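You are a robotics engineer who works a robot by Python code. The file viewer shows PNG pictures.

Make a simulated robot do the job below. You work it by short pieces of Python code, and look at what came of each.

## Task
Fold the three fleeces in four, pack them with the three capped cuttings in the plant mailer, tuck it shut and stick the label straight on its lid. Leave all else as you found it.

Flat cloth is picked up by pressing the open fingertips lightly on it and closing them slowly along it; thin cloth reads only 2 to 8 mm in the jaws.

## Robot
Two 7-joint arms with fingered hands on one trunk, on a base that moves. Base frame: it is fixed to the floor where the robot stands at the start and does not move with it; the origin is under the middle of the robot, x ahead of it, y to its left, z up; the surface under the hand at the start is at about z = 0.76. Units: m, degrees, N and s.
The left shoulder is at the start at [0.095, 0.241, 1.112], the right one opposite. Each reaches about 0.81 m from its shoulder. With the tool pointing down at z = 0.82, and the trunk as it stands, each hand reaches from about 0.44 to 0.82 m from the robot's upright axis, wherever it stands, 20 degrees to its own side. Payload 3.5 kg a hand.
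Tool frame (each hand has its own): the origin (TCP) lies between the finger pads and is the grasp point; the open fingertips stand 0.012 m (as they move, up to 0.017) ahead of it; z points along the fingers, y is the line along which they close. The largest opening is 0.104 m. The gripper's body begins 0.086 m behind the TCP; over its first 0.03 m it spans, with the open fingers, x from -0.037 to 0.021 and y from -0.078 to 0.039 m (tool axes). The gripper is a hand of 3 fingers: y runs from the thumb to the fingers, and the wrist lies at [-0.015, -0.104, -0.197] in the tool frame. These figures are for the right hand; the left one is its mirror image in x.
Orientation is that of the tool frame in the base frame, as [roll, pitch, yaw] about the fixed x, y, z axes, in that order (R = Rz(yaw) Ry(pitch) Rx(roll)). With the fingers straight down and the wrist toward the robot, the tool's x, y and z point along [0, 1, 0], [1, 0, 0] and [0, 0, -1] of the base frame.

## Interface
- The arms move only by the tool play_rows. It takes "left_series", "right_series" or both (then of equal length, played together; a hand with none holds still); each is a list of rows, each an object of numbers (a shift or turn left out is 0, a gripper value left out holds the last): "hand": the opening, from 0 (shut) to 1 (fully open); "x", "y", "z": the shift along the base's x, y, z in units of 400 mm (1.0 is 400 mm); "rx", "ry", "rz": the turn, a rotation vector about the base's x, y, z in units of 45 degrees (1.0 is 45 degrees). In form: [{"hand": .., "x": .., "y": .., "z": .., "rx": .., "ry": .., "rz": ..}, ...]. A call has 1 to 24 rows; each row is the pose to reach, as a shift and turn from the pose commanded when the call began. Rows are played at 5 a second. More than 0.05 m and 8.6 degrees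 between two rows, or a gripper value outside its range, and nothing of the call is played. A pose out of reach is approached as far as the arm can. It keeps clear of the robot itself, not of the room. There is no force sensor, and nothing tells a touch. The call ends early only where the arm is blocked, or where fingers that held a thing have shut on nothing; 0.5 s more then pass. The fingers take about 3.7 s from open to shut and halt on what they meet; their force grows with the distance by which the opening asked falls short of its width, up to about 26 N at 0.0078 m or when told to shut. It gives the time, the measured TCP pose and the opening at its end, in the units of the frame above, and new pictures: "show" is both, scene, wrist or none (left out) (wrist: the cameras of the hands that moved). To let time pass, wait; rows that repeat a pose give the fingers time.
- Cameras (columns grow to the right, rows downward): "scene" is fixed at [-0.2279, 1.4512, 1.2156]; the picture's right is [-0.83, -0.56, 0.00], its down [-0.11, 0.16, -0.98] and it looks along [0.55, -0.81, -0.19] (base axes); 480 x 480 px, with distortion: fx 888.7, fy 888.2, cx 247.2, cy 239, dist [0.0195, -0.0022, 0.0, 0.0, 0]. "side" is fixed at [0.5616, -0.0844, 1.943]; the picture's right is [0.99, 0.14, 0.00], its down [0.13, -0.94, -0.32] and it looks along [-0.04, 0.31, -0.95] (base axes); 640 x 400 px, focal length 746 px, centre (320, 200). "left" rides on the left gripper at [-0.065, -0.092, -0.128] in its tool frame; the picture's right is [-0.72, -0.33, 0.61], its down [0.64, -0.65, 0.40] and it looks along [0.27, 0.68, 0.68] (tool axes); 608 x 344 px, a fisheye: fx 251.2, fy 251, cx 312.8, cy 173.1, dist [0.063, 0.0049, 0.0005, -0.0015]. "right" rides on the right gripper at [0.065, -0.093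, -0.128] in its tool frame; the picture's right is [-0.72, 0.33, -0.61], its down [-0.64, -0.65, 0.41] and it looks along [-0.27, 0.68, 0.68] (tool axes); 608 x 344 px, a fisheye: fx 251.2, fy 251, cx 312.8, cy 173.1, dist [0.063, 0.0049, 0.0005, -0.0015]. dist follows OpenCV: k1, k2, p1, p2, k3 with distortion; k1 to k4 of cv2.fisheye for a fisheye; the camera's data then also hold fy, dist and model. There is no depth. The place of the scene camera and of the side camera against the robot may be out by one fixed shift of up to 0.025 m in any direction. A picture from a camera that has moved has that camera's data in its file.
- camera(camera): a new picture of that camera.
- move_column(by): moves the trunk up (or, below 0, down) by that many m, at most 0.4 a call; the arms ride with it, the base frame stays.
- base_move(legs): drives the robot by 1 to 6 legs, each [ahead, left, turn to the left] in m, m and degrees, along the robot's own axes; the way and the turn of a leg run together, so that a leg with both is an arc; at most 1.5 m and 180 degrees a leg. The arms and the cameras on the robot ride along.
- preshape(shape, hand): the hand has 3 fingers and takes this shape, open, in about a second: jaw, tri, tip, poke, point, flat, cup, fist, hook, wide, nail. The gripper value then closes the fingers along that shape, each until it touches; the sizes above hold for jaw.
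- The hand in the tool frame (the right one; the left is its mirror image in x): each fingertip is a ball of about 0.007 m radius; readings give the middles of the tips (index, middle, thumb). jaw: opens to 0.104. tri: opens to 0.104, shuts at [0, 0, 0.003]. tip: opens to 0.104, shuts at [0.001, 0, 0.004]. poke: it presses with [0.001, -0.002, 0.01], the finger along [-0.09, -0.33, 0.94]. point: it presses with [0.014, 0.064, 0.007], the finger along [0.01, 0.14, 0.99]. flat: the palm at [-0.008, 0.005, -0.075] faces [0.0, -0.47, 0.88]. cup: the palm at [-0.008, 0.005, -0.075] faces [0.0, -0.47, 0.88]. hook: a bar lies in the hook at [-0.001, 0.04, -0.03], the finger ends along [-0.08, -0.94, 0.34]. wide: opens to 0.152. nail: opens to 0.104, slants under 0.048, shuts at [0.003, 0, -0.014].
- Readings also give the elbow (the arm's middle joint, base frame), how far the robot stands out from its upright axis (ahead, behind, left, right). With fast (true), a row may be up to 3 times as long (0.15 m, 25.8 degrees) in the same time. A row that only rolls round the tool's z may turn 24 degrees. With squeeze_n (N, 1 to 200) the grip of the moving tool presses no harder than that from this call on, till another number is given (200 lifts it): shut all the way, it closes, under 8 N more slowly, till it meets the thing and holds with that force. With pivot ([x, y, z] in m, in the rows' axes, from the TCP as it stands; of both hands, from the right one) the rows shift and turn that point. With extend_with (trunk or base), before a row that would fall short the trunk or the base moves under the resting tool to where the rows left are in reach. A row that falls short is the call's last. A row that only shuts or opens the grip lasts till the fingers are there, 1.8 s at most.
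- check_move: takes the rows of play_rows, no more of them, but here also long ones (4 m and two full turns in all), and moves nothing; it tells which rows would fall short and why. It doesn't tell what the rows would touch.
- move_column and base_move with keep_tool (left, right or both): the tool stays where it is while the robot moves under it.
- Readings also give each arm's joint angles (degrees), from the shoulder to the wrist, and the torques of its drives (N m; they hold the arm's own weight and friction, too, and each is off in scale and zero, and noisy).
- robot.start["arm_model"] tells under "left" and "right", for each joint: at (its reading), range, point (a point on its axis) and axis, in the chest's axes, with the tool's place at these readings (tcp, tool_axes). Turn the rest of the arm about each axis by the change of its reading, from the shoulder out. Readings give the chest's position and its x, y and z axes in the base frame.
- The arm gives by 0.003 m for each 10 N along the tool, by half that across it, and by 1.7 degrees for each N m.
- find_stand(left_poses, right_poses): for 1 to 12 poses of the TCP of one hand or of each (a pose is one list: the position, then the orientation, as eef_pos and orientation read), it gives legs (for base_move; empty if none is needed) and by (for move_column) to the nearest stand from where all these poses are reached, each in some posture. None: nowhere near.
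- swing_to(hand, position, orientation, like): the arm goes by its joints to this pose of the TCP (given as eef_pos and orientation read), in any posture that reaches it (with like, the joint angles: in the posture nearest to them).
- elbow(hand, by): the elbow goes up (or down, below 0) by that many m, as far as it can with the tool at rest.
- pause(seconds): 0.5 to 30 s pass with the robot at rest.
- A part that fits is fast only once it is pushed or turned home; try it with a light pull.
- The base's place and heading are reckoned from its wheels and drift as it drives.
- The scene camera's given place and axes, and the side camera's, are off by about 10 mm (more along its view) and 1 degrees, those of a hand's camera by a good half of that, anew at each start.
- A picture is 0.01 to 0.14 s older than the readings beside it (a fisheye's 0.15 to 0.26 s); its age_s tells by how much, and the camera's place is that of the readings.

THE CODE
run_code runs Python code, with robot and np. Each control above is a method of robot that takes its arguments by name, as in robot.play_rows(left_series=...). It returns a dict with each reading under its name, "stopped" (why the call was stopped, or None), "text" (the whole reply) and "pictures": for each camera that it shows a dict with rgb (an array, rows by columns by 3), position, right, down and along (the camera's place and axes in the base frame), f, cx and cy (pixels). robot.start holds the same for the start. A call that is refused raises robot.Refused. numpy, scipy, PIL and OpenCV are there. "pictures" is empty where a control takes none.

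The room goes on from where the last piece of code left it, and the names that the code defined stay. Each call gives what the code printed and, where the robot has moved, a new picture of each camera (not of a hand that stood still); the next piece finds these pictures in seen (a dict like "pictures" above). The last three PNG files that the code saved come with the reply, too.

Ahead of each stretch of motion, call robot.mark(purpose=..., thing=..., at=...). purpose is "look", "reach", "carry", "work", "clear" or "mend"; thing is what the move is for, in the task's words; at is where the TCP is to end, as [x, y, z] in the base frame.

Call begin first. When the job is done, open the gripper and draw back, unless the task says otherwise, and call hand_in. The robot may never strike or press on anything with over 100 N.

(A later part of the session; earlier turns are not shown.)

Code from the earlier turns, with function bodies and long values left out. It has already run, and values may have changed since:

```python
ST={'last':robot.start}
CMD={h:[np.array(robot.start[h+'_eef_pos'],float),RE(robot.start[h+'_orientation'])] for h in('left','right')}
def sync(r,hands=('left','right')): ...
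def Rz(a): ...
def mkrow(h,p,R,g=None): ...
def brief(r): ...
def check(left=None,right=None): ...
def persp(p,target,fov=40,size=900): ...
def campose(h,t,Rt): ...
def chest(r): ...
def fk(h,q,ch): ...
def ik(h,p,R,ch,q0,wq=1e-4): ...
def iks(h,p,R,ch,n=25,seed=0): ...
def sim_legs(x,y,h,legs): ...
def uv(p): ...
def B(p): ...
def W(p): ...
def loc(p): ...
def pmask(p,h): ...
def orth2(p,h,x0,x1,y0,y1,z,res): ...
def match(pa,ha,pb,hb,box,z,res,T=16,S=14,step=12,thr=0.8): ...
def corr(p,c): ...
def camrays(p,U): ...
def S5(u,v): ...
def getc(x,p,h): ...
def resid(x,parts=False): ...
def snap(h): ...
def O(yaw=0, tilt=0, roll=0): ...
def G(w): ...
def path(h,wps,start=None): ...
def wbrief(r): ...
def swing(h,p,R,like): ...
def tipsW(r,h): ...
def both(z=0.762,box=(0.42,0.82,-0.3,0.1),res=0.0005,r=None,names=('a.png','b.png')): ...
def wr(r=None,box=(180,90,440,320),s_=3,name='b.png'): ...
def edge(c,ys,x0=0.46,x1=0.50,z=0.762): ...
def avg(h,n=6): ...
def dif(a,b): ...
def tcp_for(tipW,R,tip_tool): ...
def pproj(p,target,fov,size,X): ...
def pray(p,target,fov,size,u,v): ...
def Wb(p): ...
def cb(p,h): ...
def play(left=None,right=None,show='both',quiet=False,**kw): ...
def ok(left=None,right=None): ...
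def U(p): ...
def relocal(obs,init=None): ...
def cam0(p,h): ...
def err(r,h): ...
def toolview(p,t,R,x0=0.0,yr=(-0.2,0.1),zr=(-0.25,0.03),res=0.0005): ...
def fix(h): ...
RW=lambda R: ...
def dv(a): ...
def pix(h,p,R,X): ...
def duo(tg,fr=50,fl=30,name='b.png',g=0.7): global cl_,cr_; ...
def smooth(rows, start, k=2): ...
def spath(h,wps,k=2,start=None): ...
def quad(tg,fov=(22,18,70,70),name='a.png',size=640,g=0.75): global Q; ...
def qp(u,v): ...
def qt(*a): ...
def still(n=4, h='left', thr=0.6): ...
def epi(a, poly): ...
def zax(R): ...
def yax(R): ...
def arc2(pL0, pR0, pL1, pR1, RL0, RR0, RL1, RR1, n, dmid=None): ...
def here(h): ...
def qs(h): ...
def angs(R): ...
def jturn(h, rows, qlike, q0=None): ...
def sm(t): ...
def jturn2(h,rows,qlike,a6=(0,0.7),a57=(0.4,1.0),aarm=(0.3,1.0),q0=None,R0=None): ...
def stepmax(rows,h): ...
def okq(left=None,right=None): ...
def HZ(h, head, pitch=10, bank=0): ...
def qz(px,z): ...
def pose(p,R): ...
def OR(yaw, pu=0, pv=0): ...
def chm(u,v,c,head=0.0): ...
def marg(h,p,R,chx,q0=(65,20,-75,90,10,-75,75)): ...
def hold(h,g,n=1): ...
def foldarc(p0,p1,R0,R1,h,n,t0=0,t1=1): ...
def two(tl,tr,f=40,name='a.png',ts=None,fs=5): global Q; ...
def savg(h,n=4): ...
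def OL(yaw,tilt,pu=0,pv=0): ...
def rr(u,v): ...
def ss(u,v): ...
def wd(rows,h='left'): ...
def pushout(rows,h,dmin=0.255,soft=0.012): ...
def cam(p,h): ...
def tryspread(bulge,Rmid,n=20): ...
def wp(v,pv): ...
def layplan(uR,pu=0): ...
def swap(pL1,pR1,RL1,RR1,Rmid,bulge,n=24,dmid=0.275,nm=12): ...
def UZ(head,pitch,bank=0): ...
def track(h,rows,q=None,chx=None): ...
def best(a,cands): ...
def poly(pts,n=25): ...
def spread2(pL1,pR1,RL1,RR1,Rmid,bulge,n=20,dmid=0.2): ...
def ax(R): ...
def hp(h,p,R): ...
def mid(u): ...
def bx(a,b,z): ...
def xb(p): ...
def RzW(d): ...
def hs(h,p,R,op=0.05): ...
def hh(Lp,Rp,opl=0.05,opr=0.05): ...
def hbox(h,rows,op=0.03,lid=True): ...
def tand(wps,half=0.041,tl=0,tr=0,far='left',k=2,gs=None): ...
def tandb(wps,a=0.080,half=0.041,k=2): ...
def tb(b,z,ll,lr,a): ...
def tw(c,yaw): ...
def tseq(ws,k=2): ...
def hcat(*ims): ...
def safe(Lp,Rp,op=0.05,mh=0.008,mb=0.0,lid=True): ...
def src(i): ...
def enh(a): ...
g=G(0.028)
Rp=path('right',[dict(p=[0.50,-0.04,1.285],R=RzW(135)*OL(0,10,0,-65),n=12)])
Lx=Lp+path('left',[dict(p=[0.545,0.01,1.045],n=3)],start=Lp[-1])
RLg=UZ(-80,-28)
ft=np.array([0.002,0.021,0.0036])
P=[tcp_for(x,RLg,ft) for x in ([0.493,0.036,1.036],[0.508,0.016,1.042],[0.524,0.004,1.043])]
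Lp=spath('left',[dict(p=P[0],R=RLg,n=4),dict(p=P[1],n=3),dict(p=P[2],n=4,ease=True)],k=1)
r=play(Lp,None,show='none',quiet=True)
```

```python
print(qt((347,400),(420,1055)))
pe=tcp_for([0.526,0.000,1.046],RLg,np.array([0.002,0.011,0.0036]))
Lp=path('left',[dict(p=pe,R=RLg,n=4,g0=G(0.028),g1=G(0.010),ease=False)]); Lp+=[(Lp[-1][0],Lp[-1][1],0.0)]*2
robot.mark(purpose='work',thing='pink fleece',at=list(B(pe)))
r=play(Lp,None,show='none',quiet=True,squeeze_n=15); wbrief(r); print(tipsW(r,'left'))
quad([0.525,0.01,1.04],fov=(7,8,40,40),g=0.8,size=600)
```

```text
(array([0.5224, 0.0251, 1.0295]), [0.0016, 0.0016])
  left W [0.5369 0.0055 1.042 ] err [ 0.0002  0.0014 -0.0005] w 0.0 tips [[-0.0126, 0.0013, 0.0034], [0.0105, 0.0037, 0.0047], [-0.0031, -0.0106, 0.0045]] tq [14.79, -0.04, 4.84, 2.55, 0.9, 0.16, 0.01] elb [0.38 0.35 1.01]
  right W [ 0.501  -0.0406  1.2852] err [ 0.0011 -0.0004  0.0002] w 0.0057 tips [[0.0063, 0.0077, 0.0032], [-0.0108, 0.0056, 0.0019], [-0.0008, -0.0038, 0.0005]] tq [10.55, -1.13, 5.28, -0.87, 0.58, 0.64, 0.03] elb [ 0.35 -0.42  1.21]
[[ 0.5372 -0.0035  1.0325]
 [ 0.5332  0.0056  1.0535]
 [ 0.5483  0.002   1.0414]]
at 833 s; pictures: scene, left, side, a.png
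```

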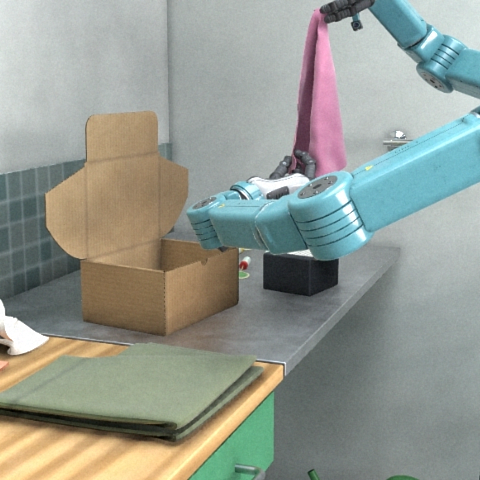

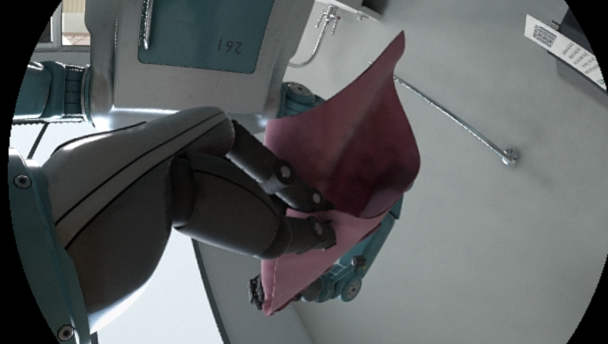

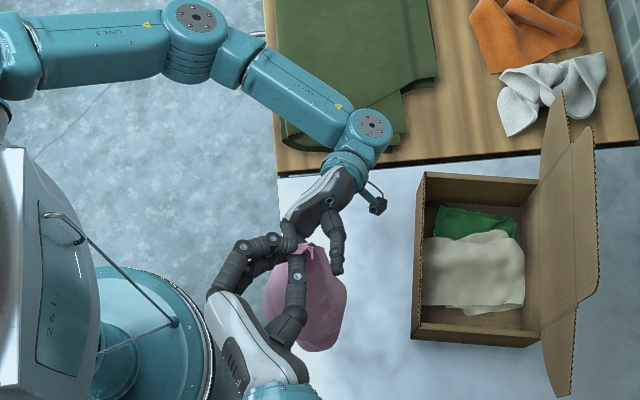

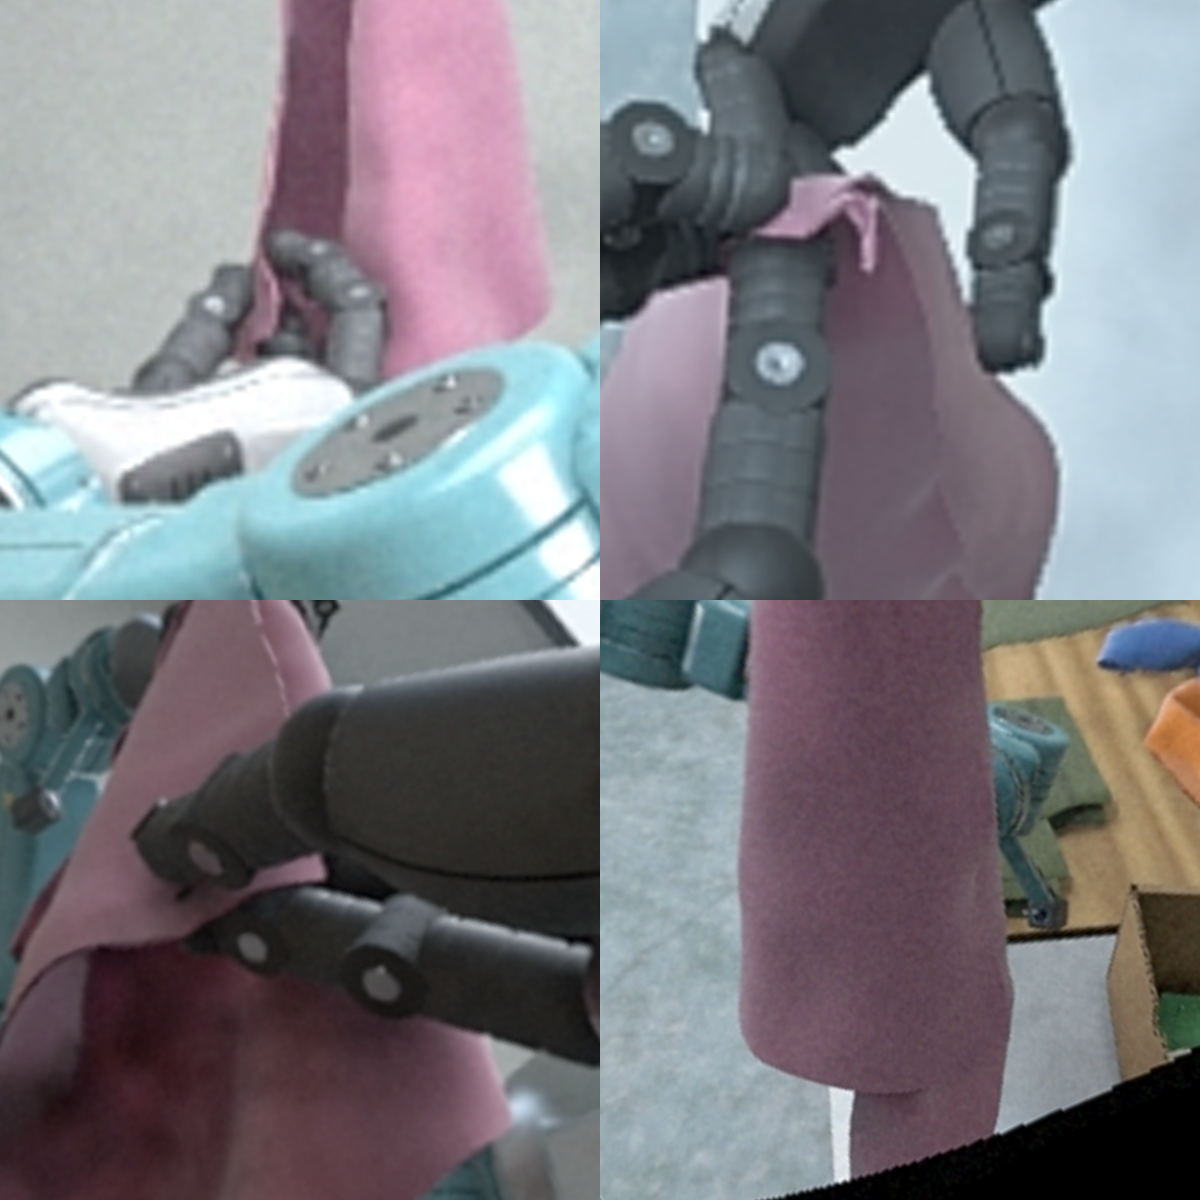

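```python
pL1=np.array([0.490,0.150,1.08]); pR1=np.array([0.449,-0.083,1.08])
RL1=RzW(-10)*OL(-100,0,4,0); RR1=RzW(-10)*OL(90,0,4,0)
L,R=arc2(here('left'),here('right'),pL1,pR1,CMD['left'][1],CMD['right'][1],RL1,RR1,26,dmid=0.225)
print(stepmax(L,'left'),stepmax(R,'right'),okq(L,R),hh(L,R,0.01,0.01).min(),hbox('left',L,0.01).min(),wd(L).round(2),wd(R,'right').round(2))
tl=track('left',L); tr=track('right',R)
for i in list(range(0,26,4))+[25]: print(W(L[i][0]).round(3),W(R[i][0]).round(3),np.round(tl[i][0]),round(tl[i][1],4),np.round(tr[i][0]),round(tr[i][1],4))
```

```text
(6.0, np.float64(0.008)) (4.1, np.float64(0.01)) (True, '') 0.131 0.076 [0.51 0.5  0.49 0.48 0.47 0.46 0.45 0.43 0.42 0.41 0.4  0.39 0.39 0.38
 0.38 0.38 0.38 0.38 0.39 0.39 0.4  0.4  0.41 0.41 0.42 0.42] [0.42 0.42 0.41 0.41 0.4  0.4  0.39 0.38 0.38 0.37 0.37 0.36 0.36 0.35
 0.35 0.34 0.34 0.34 0.34 0.34 0.33 0.33 0.33 0.33 0.33 0.33]
[0.536 0.009 1.042] [ 0.499 -0.042  1.282] [ 70.  25. -73.  68.  -4.  82. -26.] 0.0 [ 111.   48.  -61.   99.  145.  -62. -102.] 0.0
[0.532 0.033 1.042] [ 0.491 -0.054  1.261] [ 72.  37. -75.  84.  -3.  68. -14.] 0.0 [114.  52. -65. 104. 142. -59. -91.] 0.0
[0.525 0.063 1.045] [ 0.481 -0.067  1.23 ] [ 81.  49. -82.  99.  -5.  53.   7.] 0.0 [118.  56. -70. 110. 137. -57. -75.] 0.0
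[0.517 0.092 1.051] [ 0.471 -0.077  1.193] [100.  56. -94. 108. -14.  44.  38.] 0.0 [122.  58. -77. 116. 131. -56. -56.] 0.0
[0.508 0.118 1.06 ] [ 0.462 -0.083  1.152] [ 121.   55. -108.  110.  -25.   46.   71.] 0.0 [125.  58. -83. 120. 124. -57. -39.] 0.0
[0.499 0.137 1.07 ] [ 0.454 -0.085  1.115] [ 134.   48. -116.  105.  -29.   55.   94.] 0.0 [127.  56. -89. 122. 119. -58. -23.] 0.0
[0.491 0.148 1.078] [ 0.45  -0.084  1.085] [ 139.   41. -120.  100.  -28.   63.  106.] 0.0 [127.  53. -94. 122. 116. -58. -13.] 0.0
[0.49 0.15 1.08] [ 0.449 -0.083  1.08 ] [ 140.   39. -121.   99.  -28.   65.  108.] 0.0 [127.  52. -94. 122. 116. -58. -11.] 0.0
at 833 s; pictures: scene, side
```

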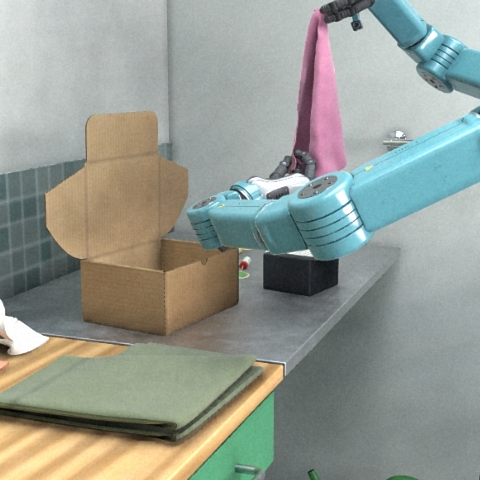

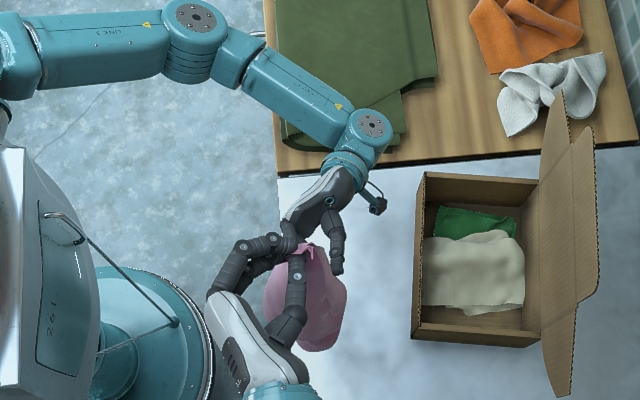

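```python
RL1=RzW(-35)*OL(-90,10,15,0); RR1=RzW(-10)*OL(90,10,4,0)
L,R=arc2(here('left'),here('right'),pL1,pR1,CMD['left'][1],CMD['right'][1],RL1,RR1,22,dmid=0.228)
print(stepmax(L,'left'),stepmax(R,'right'),track('left',L)[-1]); safe(L,R,0.01)
robot.mark(purpose='work',thing='pink fleece',at=list(L[-1][0]))
r=play(L,R,show='none',quiet=True); wbrief(r)
still(6,'left')
quad([0.47,0.03,0.98],fov=(16,20,90,90),g=0.8,size=700)
```

```text
(6.0, np.float64(0.009)) (4.6, np.float64(0.012)) (array([ 126.2299,   46.1726, -106.9384,   95.8185,  -26.2523,   71.8246,
         87.5821]), np.float64(3.8300422830718297e-07), array([0.3322, 0.4635, 1.242 ]), array([0.5433, 0.2802, 1.254 ]))
ok (True, '') hh 0.146 box 0.076
  left W [0.4906 0.151  1.0797] err [ 0.0003  0.0011 -0.0003] w 0.0 tips [[-0.0104, -0.0009, 0.0032], [0.0105, 0.0037, 0.0047], [-0.0016, -0.0132, 0.0052]] tq [12.24, -1.74, 5.68, -1.44, 0.68, -0.14, 0.01] elb [0.33 0.46 1.24]
  right W [ 0.4499 -0.0834  1.0797] err [ 0.0009 -0.0002 -0.0003] w 0.0057 tips [[0.0057, 0.0089, 0.0025], [-0.0108, 0.0056, 0.0019], [-0.0008, -0.0038, 0.0005]] tq [9.21, -2.03, 5.62, -1.05, 0.14, 0.65, 0.12] elb [ 0.3  -0.46  1.21]
diff 50.8 None | diff 42.5 None | diff 47.8 None | diff 25.6 None | diff 16.4 None |
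at 840 s; pictures: scene, right, left, side, a.png
```

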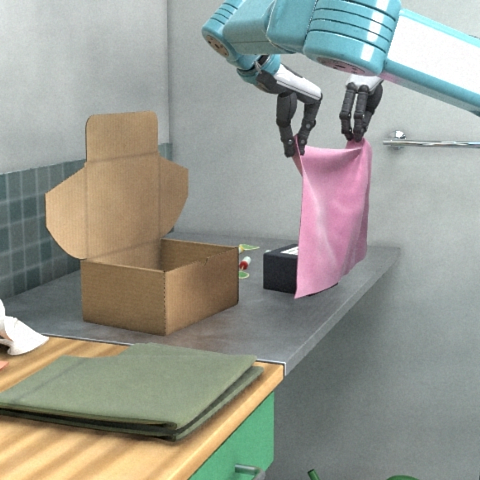

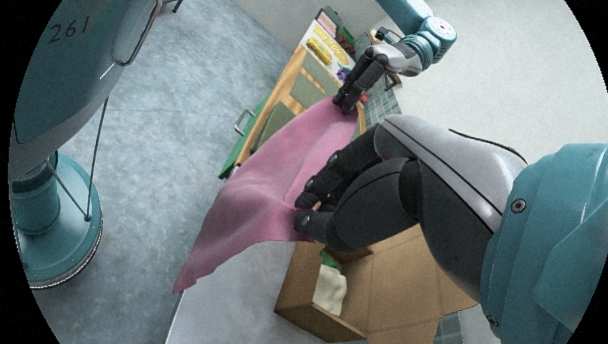

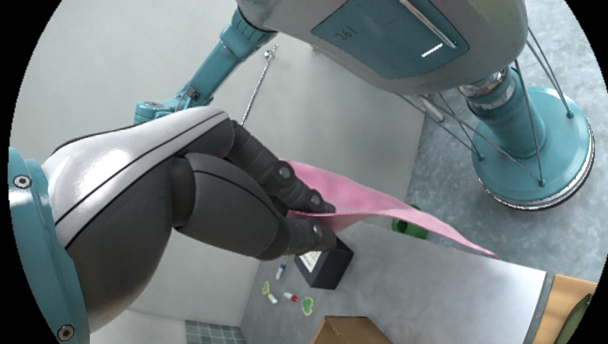

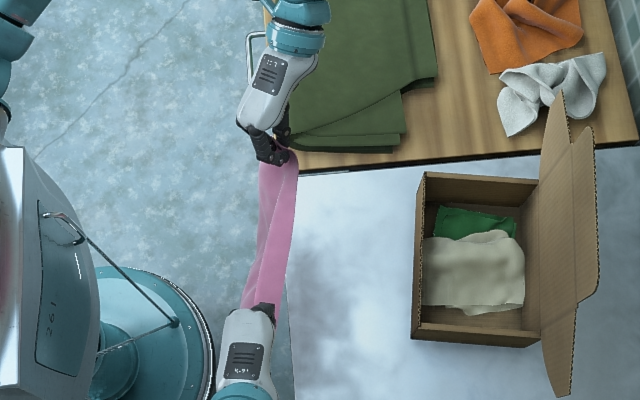

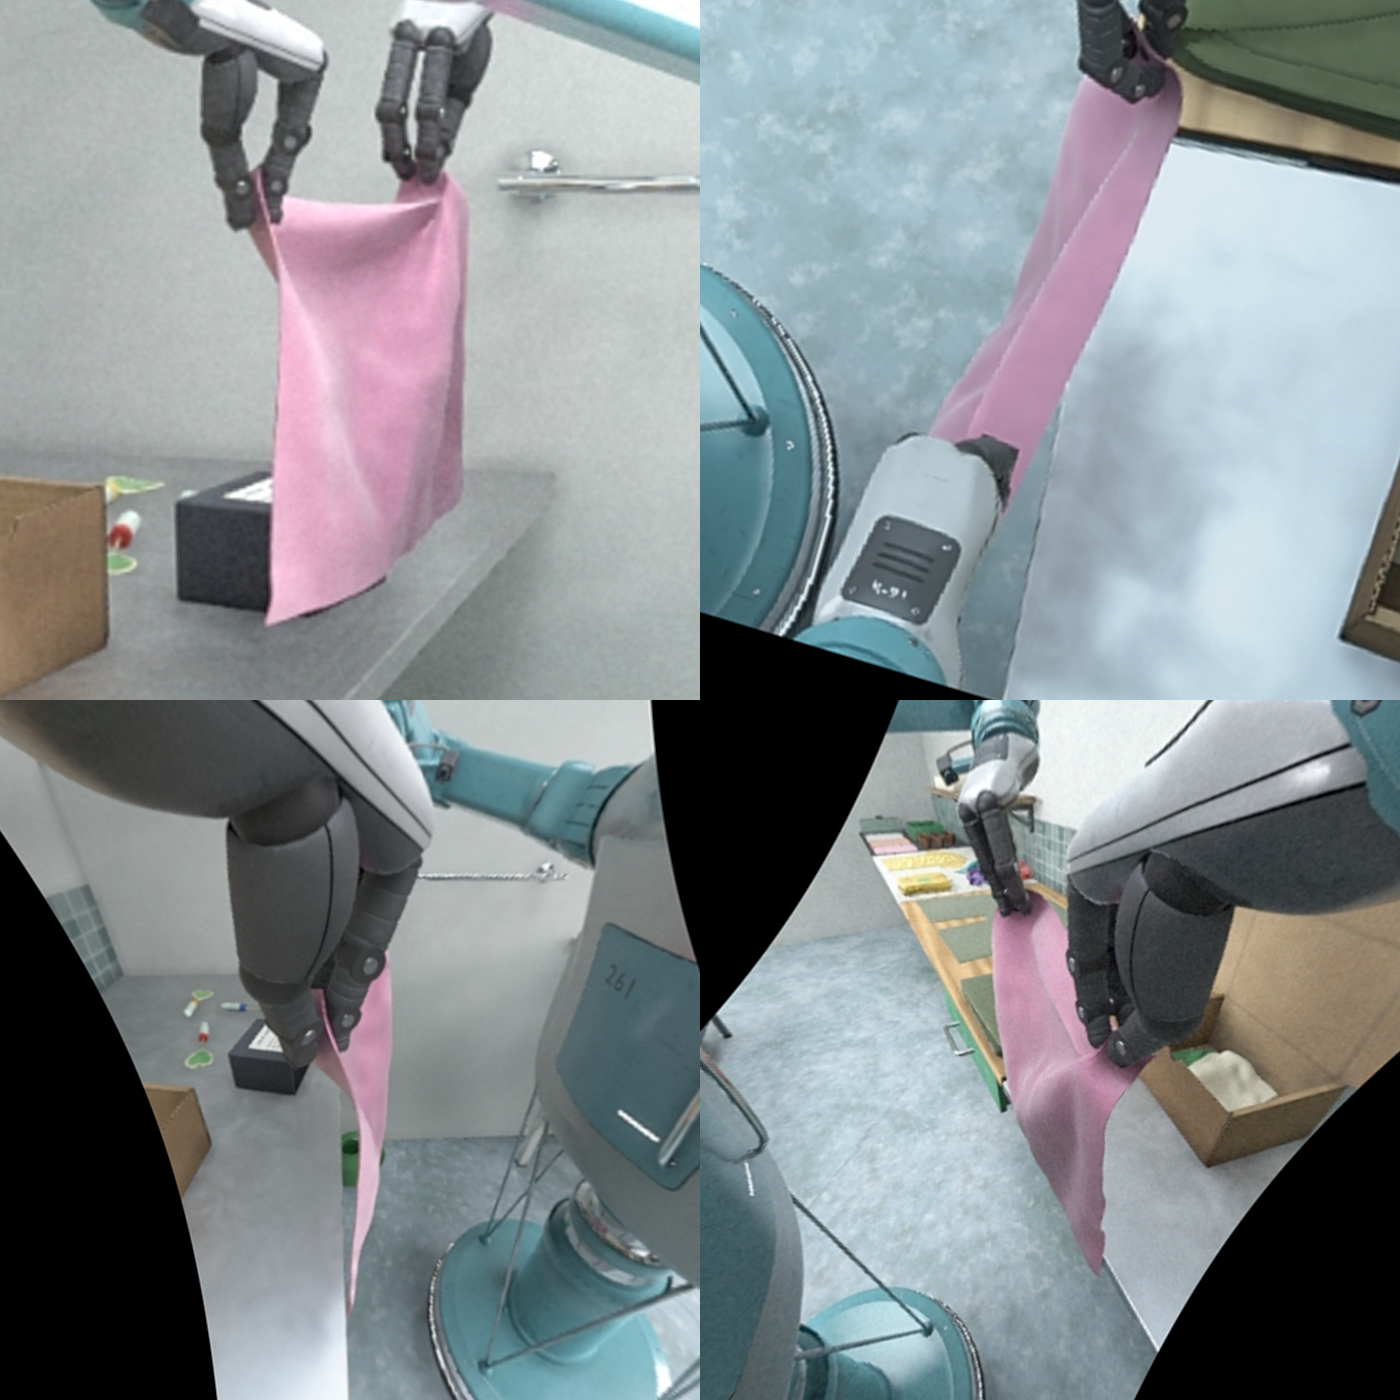

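```python
print('BL',qt((268,625),(350,1315)),'BR',qt((462,500),(1102,1273)),qt((440,522),(1102,1273)))
still(8,'left')
quad([0.47,0.035,1.06],fov=(7,17,40,45),g=0.9,size=800)
```

```text
BL (array([0.4751, 0.1928, 0.8518]), [0.002, 0.002]) BR (array([ 0.4373, -0.1232,  0.8587]), [0.0041, 0.0041]) (array([ 0.4464, -0.1188,  0.8427]), [0.0008, 0.0008])
diff 19.8 None | diff 10.1 None | diff 2.3 None | diff 20.1 None | diff 14.9 None | diff 3.2 None | diff 22.9 None |
at 840 s; pictures: a.png
```

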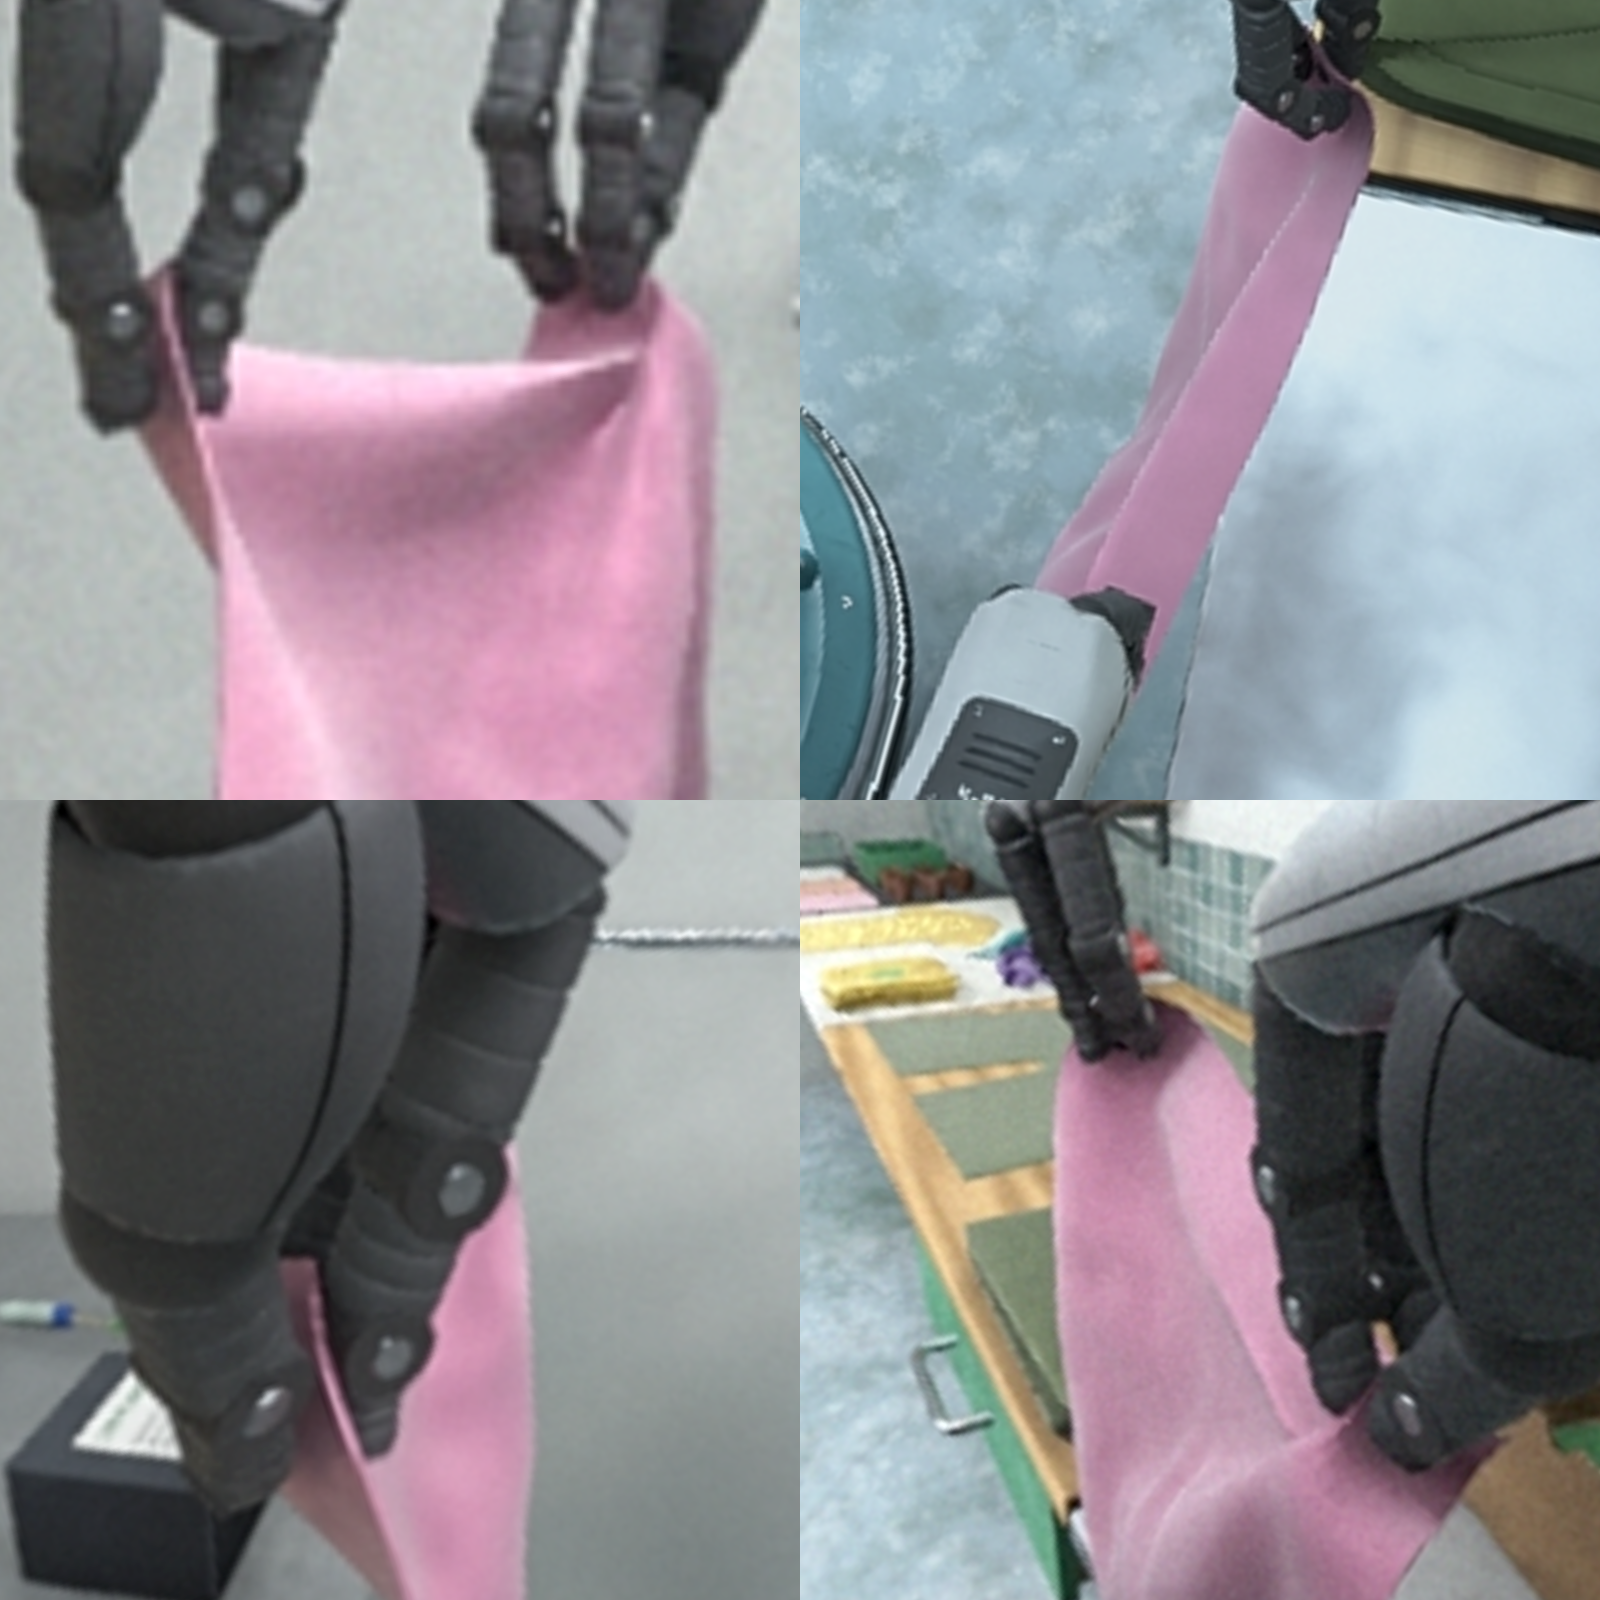

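```python
robot.mark(purpose='carry',thing='pink fleece',at=list(B([0.58,0.15,1.08])))
r=robot.base_move(legs=[[0.09,0,0]]); print(r['stopped'],r['robot x, y, heading']); sync(r); ST['last']=r; wbrief(r)
Lp=path('left',[dict(p=[0.674,0.153,1.010],R=RL1,n=9)]); Rp=path('right',[dict(p=[0.627,-0.084,1.018],R=RR1,n=9)])
safe(Lp,Rp,0.01); print(wd(Lp).max())
robot.mark(purpose='work',thing='pink fleece',at=list(Lp[-1][0]))
r=play(Lp,Rp,show='none',quiet=True); wbrief(r)
still(10,'left')
quad([0.64,0.03,0.88],fov=(16,22,90,90),g=0.8,size=700)
```

```text
None [0.1087, 0.0382, 13.4]
  left W [0.5821 0.1511 1.079 ] err [0. 0. 0.] w 0.0 tips [[-0.0104, -0.0009, 0.0032], [0.0105, 0.0037, 0.0047], [-0.0016, -0.0132, 0.0052]] tq [13.02, -1.7, 5.72, -1.61, 0.75, -0.03, 0.07] elb [0.42 0.46 1.24]
  right W [ 0.5408 -0.0829  1.0798] err [0. 0. 0.] w 0.0057 tips [[0.0057, 0.0089, 0.0025], [-0.0108, 0.0056, 0.0019], [-0.0008, -0.0038, 0.0005]] tq [8.78, -1.87, 5.65, -1.21, 0.38, 0.53, 0.06] elb [ 0.39 -0.46  1.21]
ok (True, '') hh 0.147 box 0.127
0.512
  left W [0.6736 0.1528 1.0101] err [-0.0004 -0.0003  0.0001] w 0.0 tips [[-0.0104, -0.0009, 0.0032], [0.0105, 0.0037, 0.0047], [-0.0016, -0.0132, 0.0052]] tq [16.37, -0.31, 5.33, -0.96, 0.66, 0.01, 0.06] elb [0.48 0.41 1.2 ]
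  right W [ 0.6264 -0.084   1.0183] err [-0.0006 -0.0001  0.0003] w 0.0057 tips [[0.0057, 0.0089, 0.0025], [-0.0108, 0.0056, 0.0019], [-0.0008, -0.0038, 0.0005]] tq [11.51, -0.4, 6.34, 0.05, 0.36, 0.47, 0.04] elb [ 0.43 -0.43  1.19]
diff 40.8 None | diff 47.3 None | diff 37.3 None | diff 37.2 None | diff 38.8 None | diff 10.1 None | diff 22.3 None | diff 8.1 None | diff 13.7 None |
at 846 s; pictures: scene, right, left, side, a.png
```

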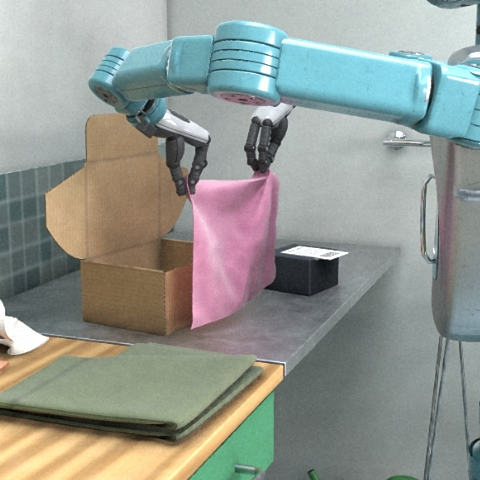

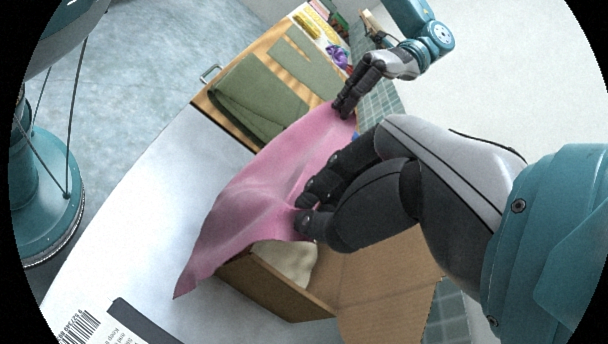

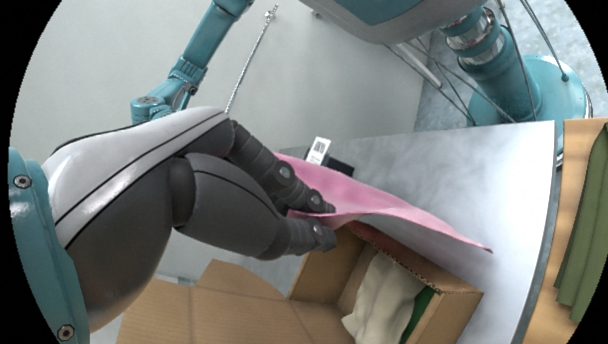

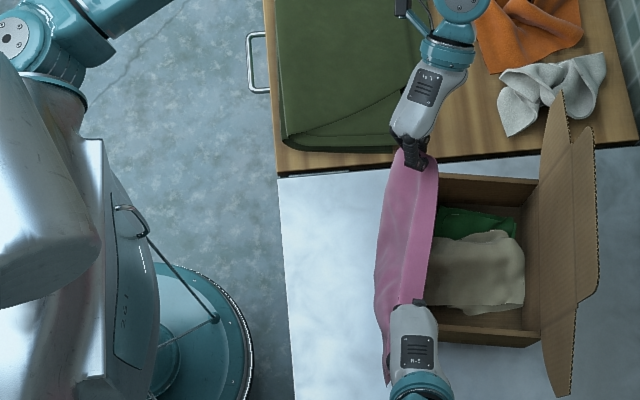

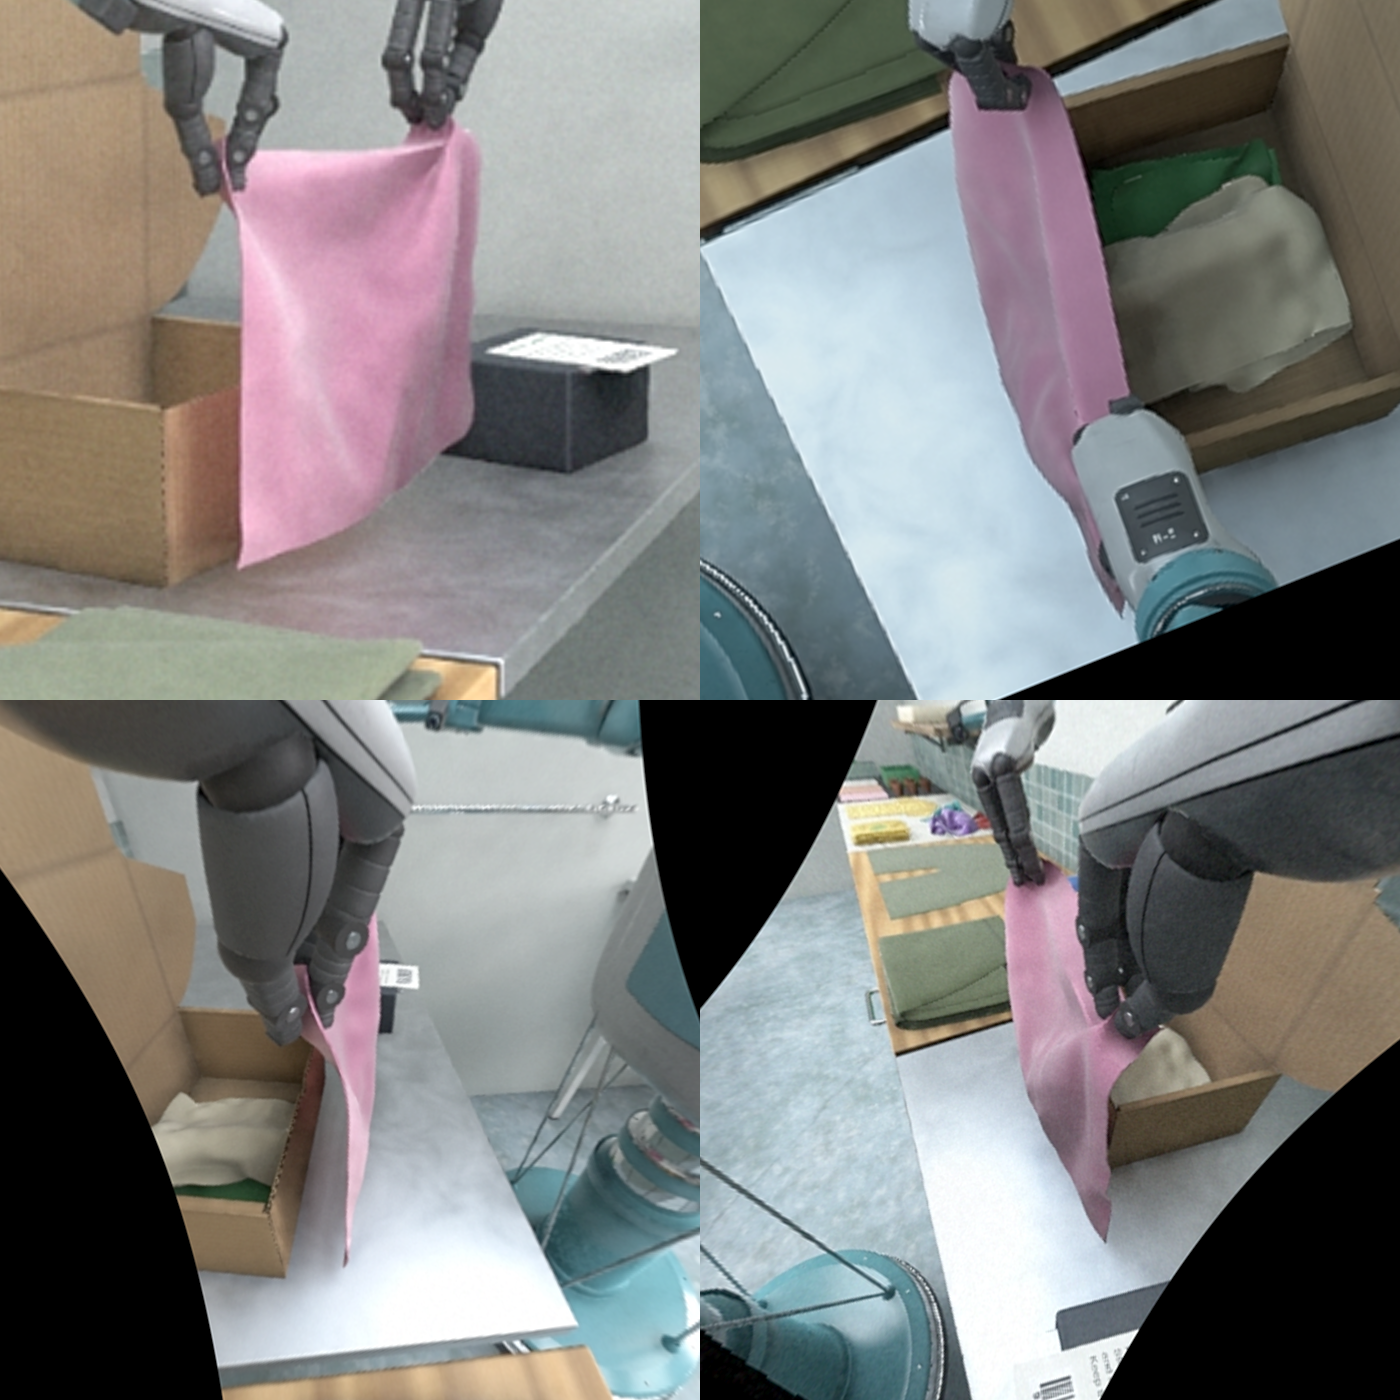

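```python
print('BL',qt((240,570),(345,1266)),'BR',qt((1122,616),(1105,1243)))
d=np.array([-np.cos(np.radians(8)),np.sin(np.radians(8)),0]); pL0=np.array([0.674,0.153,1.010]); pR0=np.array([0.627,-0.084,1.018])
S=[(0.006,0.021,3),(0.048,0.046,4),(0.084,0.080,3),(0.118,0.118,4)]
Lp=spath('left',[dict(p=pL0+d*s-[0,0,h],R=RL1,n=n) for s,h,n in S]); Rp=spath('right',[dict(p=pR0+d*s-[0,0,h],R=RR1,n=n) for s,h,n in S])
safe(Lp,Rp,0.01); print(wd(Rp,'right').round(3),track('right',Rp)[-1],W(Lp[-1][0]),W(Rp[-1][0]))
```

```text
BL (array([0.654 , 0.1825, 0.7774]), [0.0039, 0.0039]) BR (array([ 0.6123, -0.1294,  0.8052]), [0.0031, 0.0031])
ok (True, '') hh 0.151 box 0.1
[0.387 0.384 0.379 0.37  0.36  0.35  0.339 0.328 0.317 0.307 0.299 0.292
 0.286 0.28 ] (array([ 100.2439,   58.9192, -107.5807,  134.0131,   77.1057,  -30.3964,
         -4.4552]), np.float64(2.522319240483626e-06), array([ 0.3999, -0.46  ,  1.1426]), array([ 0.4891, -0.2031,  1.0767])) [0.5571 0.1694 0.892 ] [ 0.5101 -0.0676  0.9   ]
at 846 s; pictures: scene, side
```

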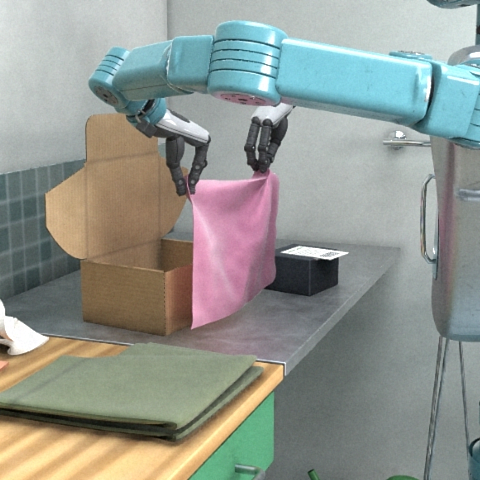

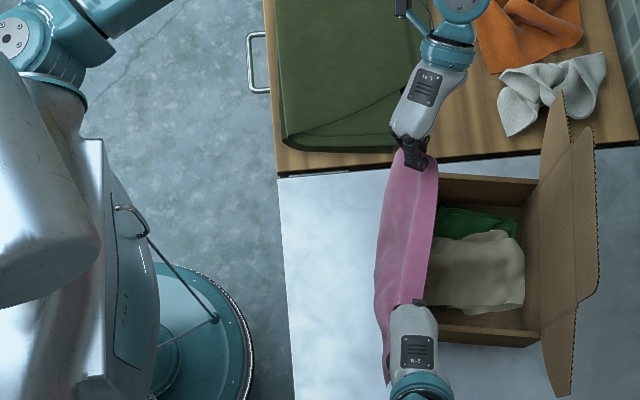

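```python
robot.mark(purpose='work',thing='pink fleece',at=list(Lp[-1][0]))
r=play(Lp,Rp,show='none',quiet=True); wbrief(r)
quad([0.58,0.03,0.80],fov=(15,22,90,90),g=0.8,size=750)
```

```text
left W [0.556  0.1694 0.8929] err [-0.0012 -0.0003  0.0009] w 0.0 tips [[-0.0104, -0.0009, 0.0032], [0.0105, 0.0037, 0.0047], [-0.0016, -0.0132, 0.0052]] tq [12.12, -0.48, 5.64, -0.28, 0.65, 0.1, 0.02] elb [0.42 0.49 1.16]
  right W [ 0.5089 -0.0669  0.9003] err [-0.0014  0.0004  0.0003] w 0.0057 tips [[0.0057, 0.0089, 0.0025], [-0.0108, 0.0056, 0.0019], [-0.0008, -0.0038, 0.0005]] tq [8.46, -1.08, 5.31, 1.11, 0.27, 0.55, 0.01] elb [ 0.4  -0.46  1.14]
at 850 s; pictures: scene, right, left, side, a.png
```

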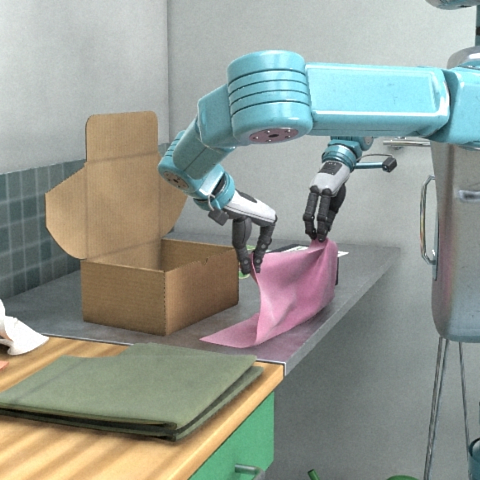

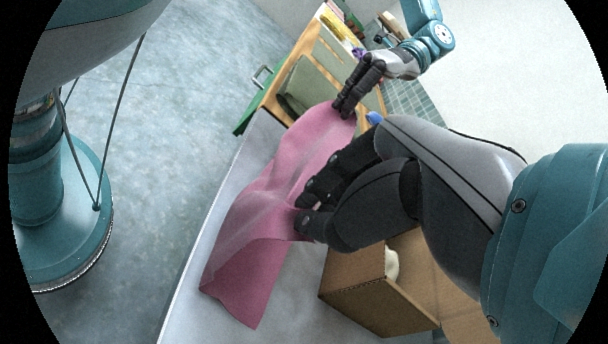

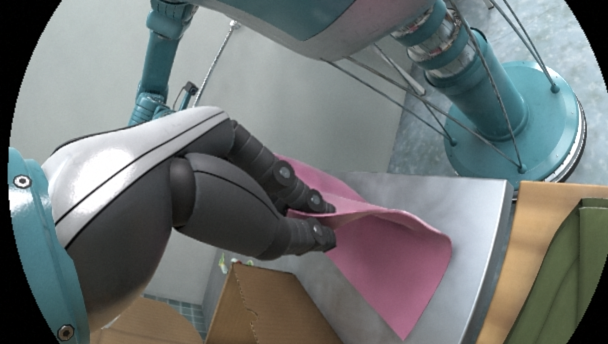

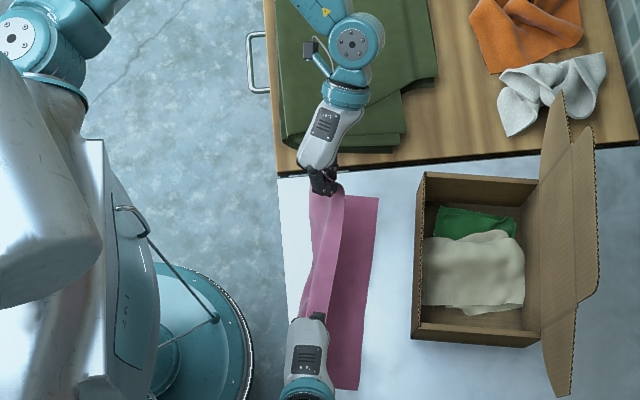

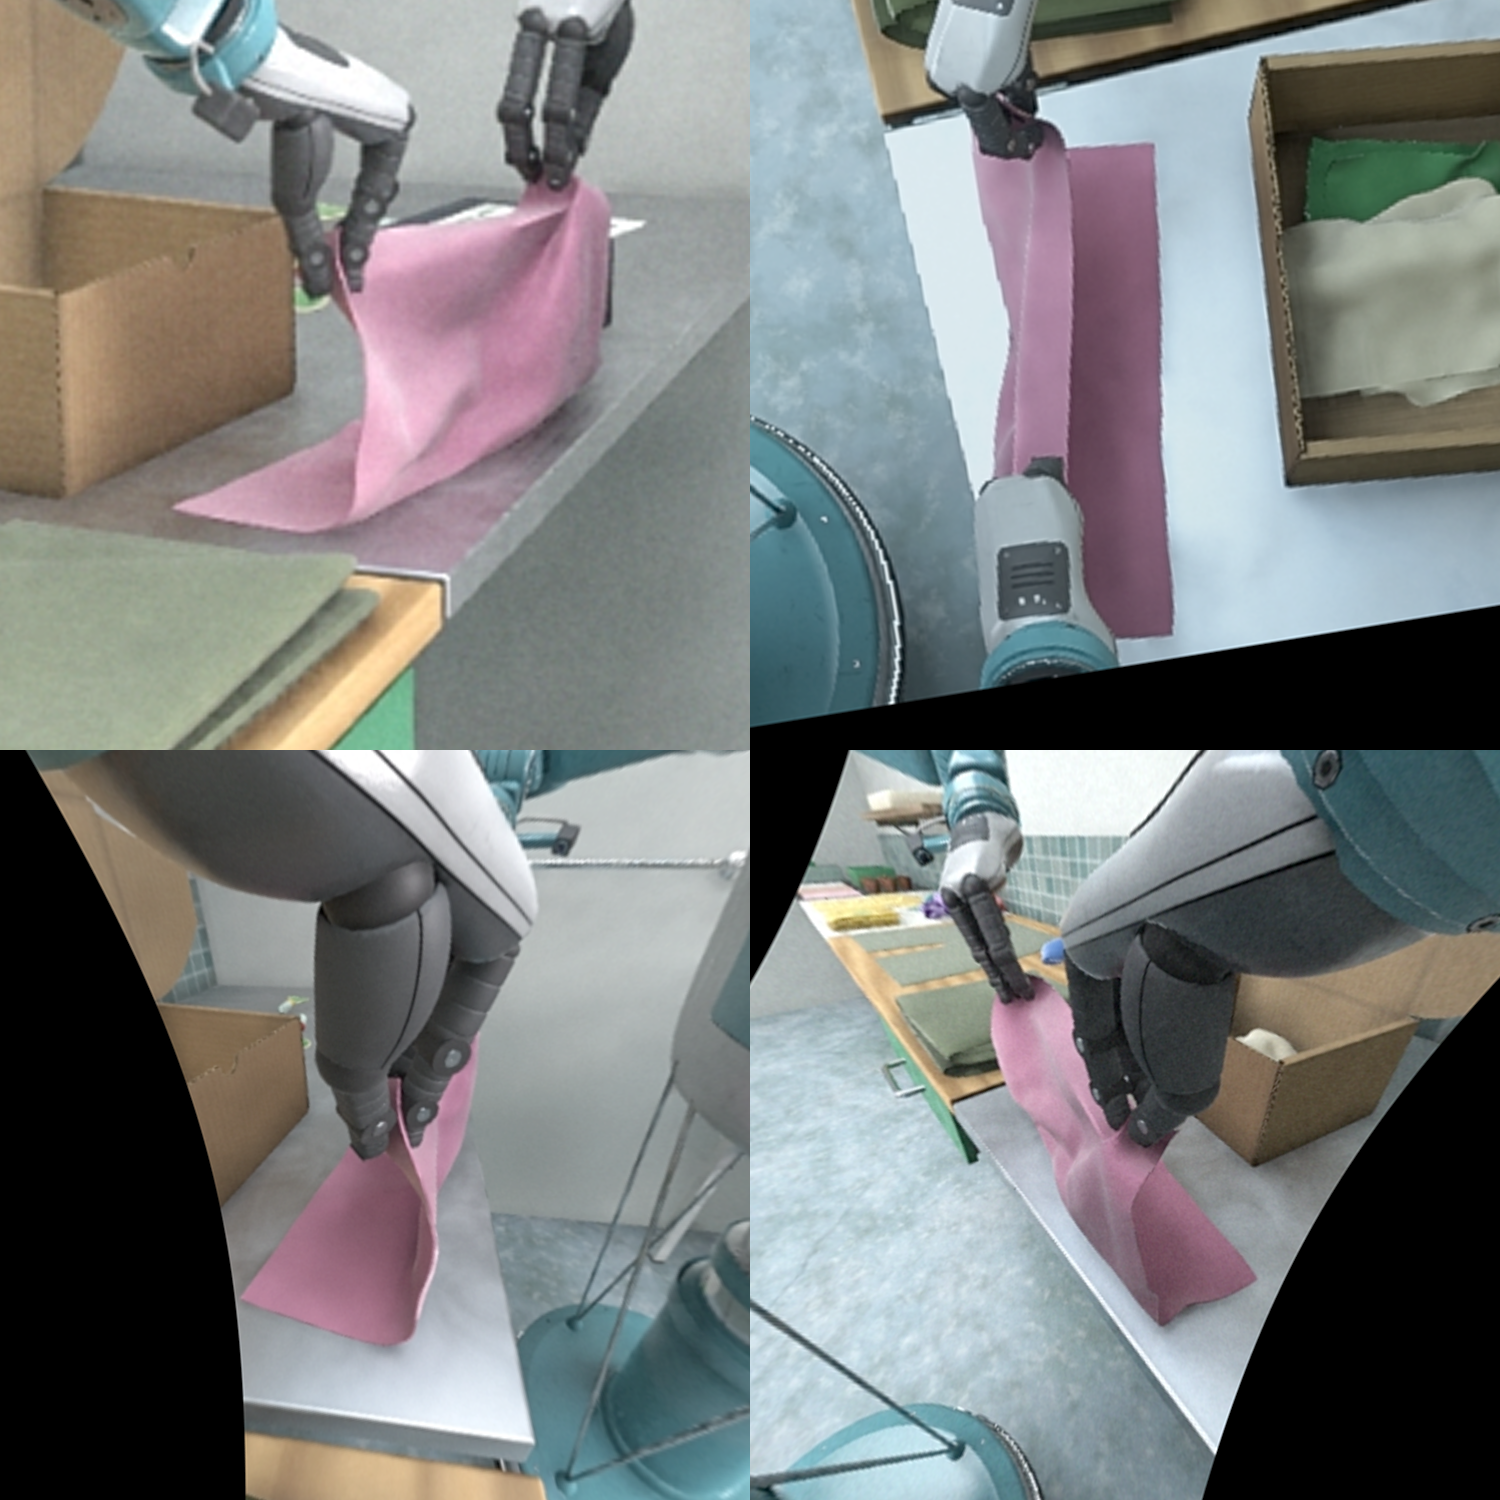

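```python
print('FL',qt((173,509),(1154,144),(241,1298)),qz((1154,144),0.762),qz((241,1298),0.762))
print('FR',qt((1173,634),(1256,1278)),qz((1173,634),0.762),qz((1256,1278),0.762))
print('footL',qt((345,522),(412,1340)),'footR',qz((1163,1325),0.765),qz((1163,1325),0.775))
print('heldL',qt((337,226),(397,1078)),'hem',qt((1071,200),(400,228))[0], 'heldR',qz((1176,1130),0.895))
print(tipsW(r,'left'),tipsW(r,'right'))
```

```text
FL (array([0.6407, 0.1808, 0.7623]), [0.0033, 0.0021, 0.0053]) [0.639  0.1795 0.762 ] [0.6457 0.1828 0.762 ]
FR (array([ 0.5695, -0.1272,  0.7679]), [0.0016, 0.0016]) [ 0.5694 -0.1252  0.762 ] [ 0.5735 -0.1276  0.762 ]
footL (array([0.5381, 0.2009, 0.7721]), [0.001, 0.001]) footR [ 0.499  -0.1106  0.765 ] [ 0.4955 -0.1134  0.775 ]
heldL (array([0.553 , 0.169 , 0.9124]), [0.0014, 0.0014]) hem [0.556  0.1079 0.902 ] heldR [ 0.5226 -0.0827  0.895 ]
[[0.5486 0.1749 0.887 ]
 [0.5626 0.1594 0.8918]
 [0.5632 0.1792 0.8854]] [[ 0.5049 -0.0569  0.8989]
 [ 0.5205 -0.063   0.9002]
 [ 0.5091 -0.0707  0.8992]]
at 850 s; pictures: none, as the robot has not moved
```

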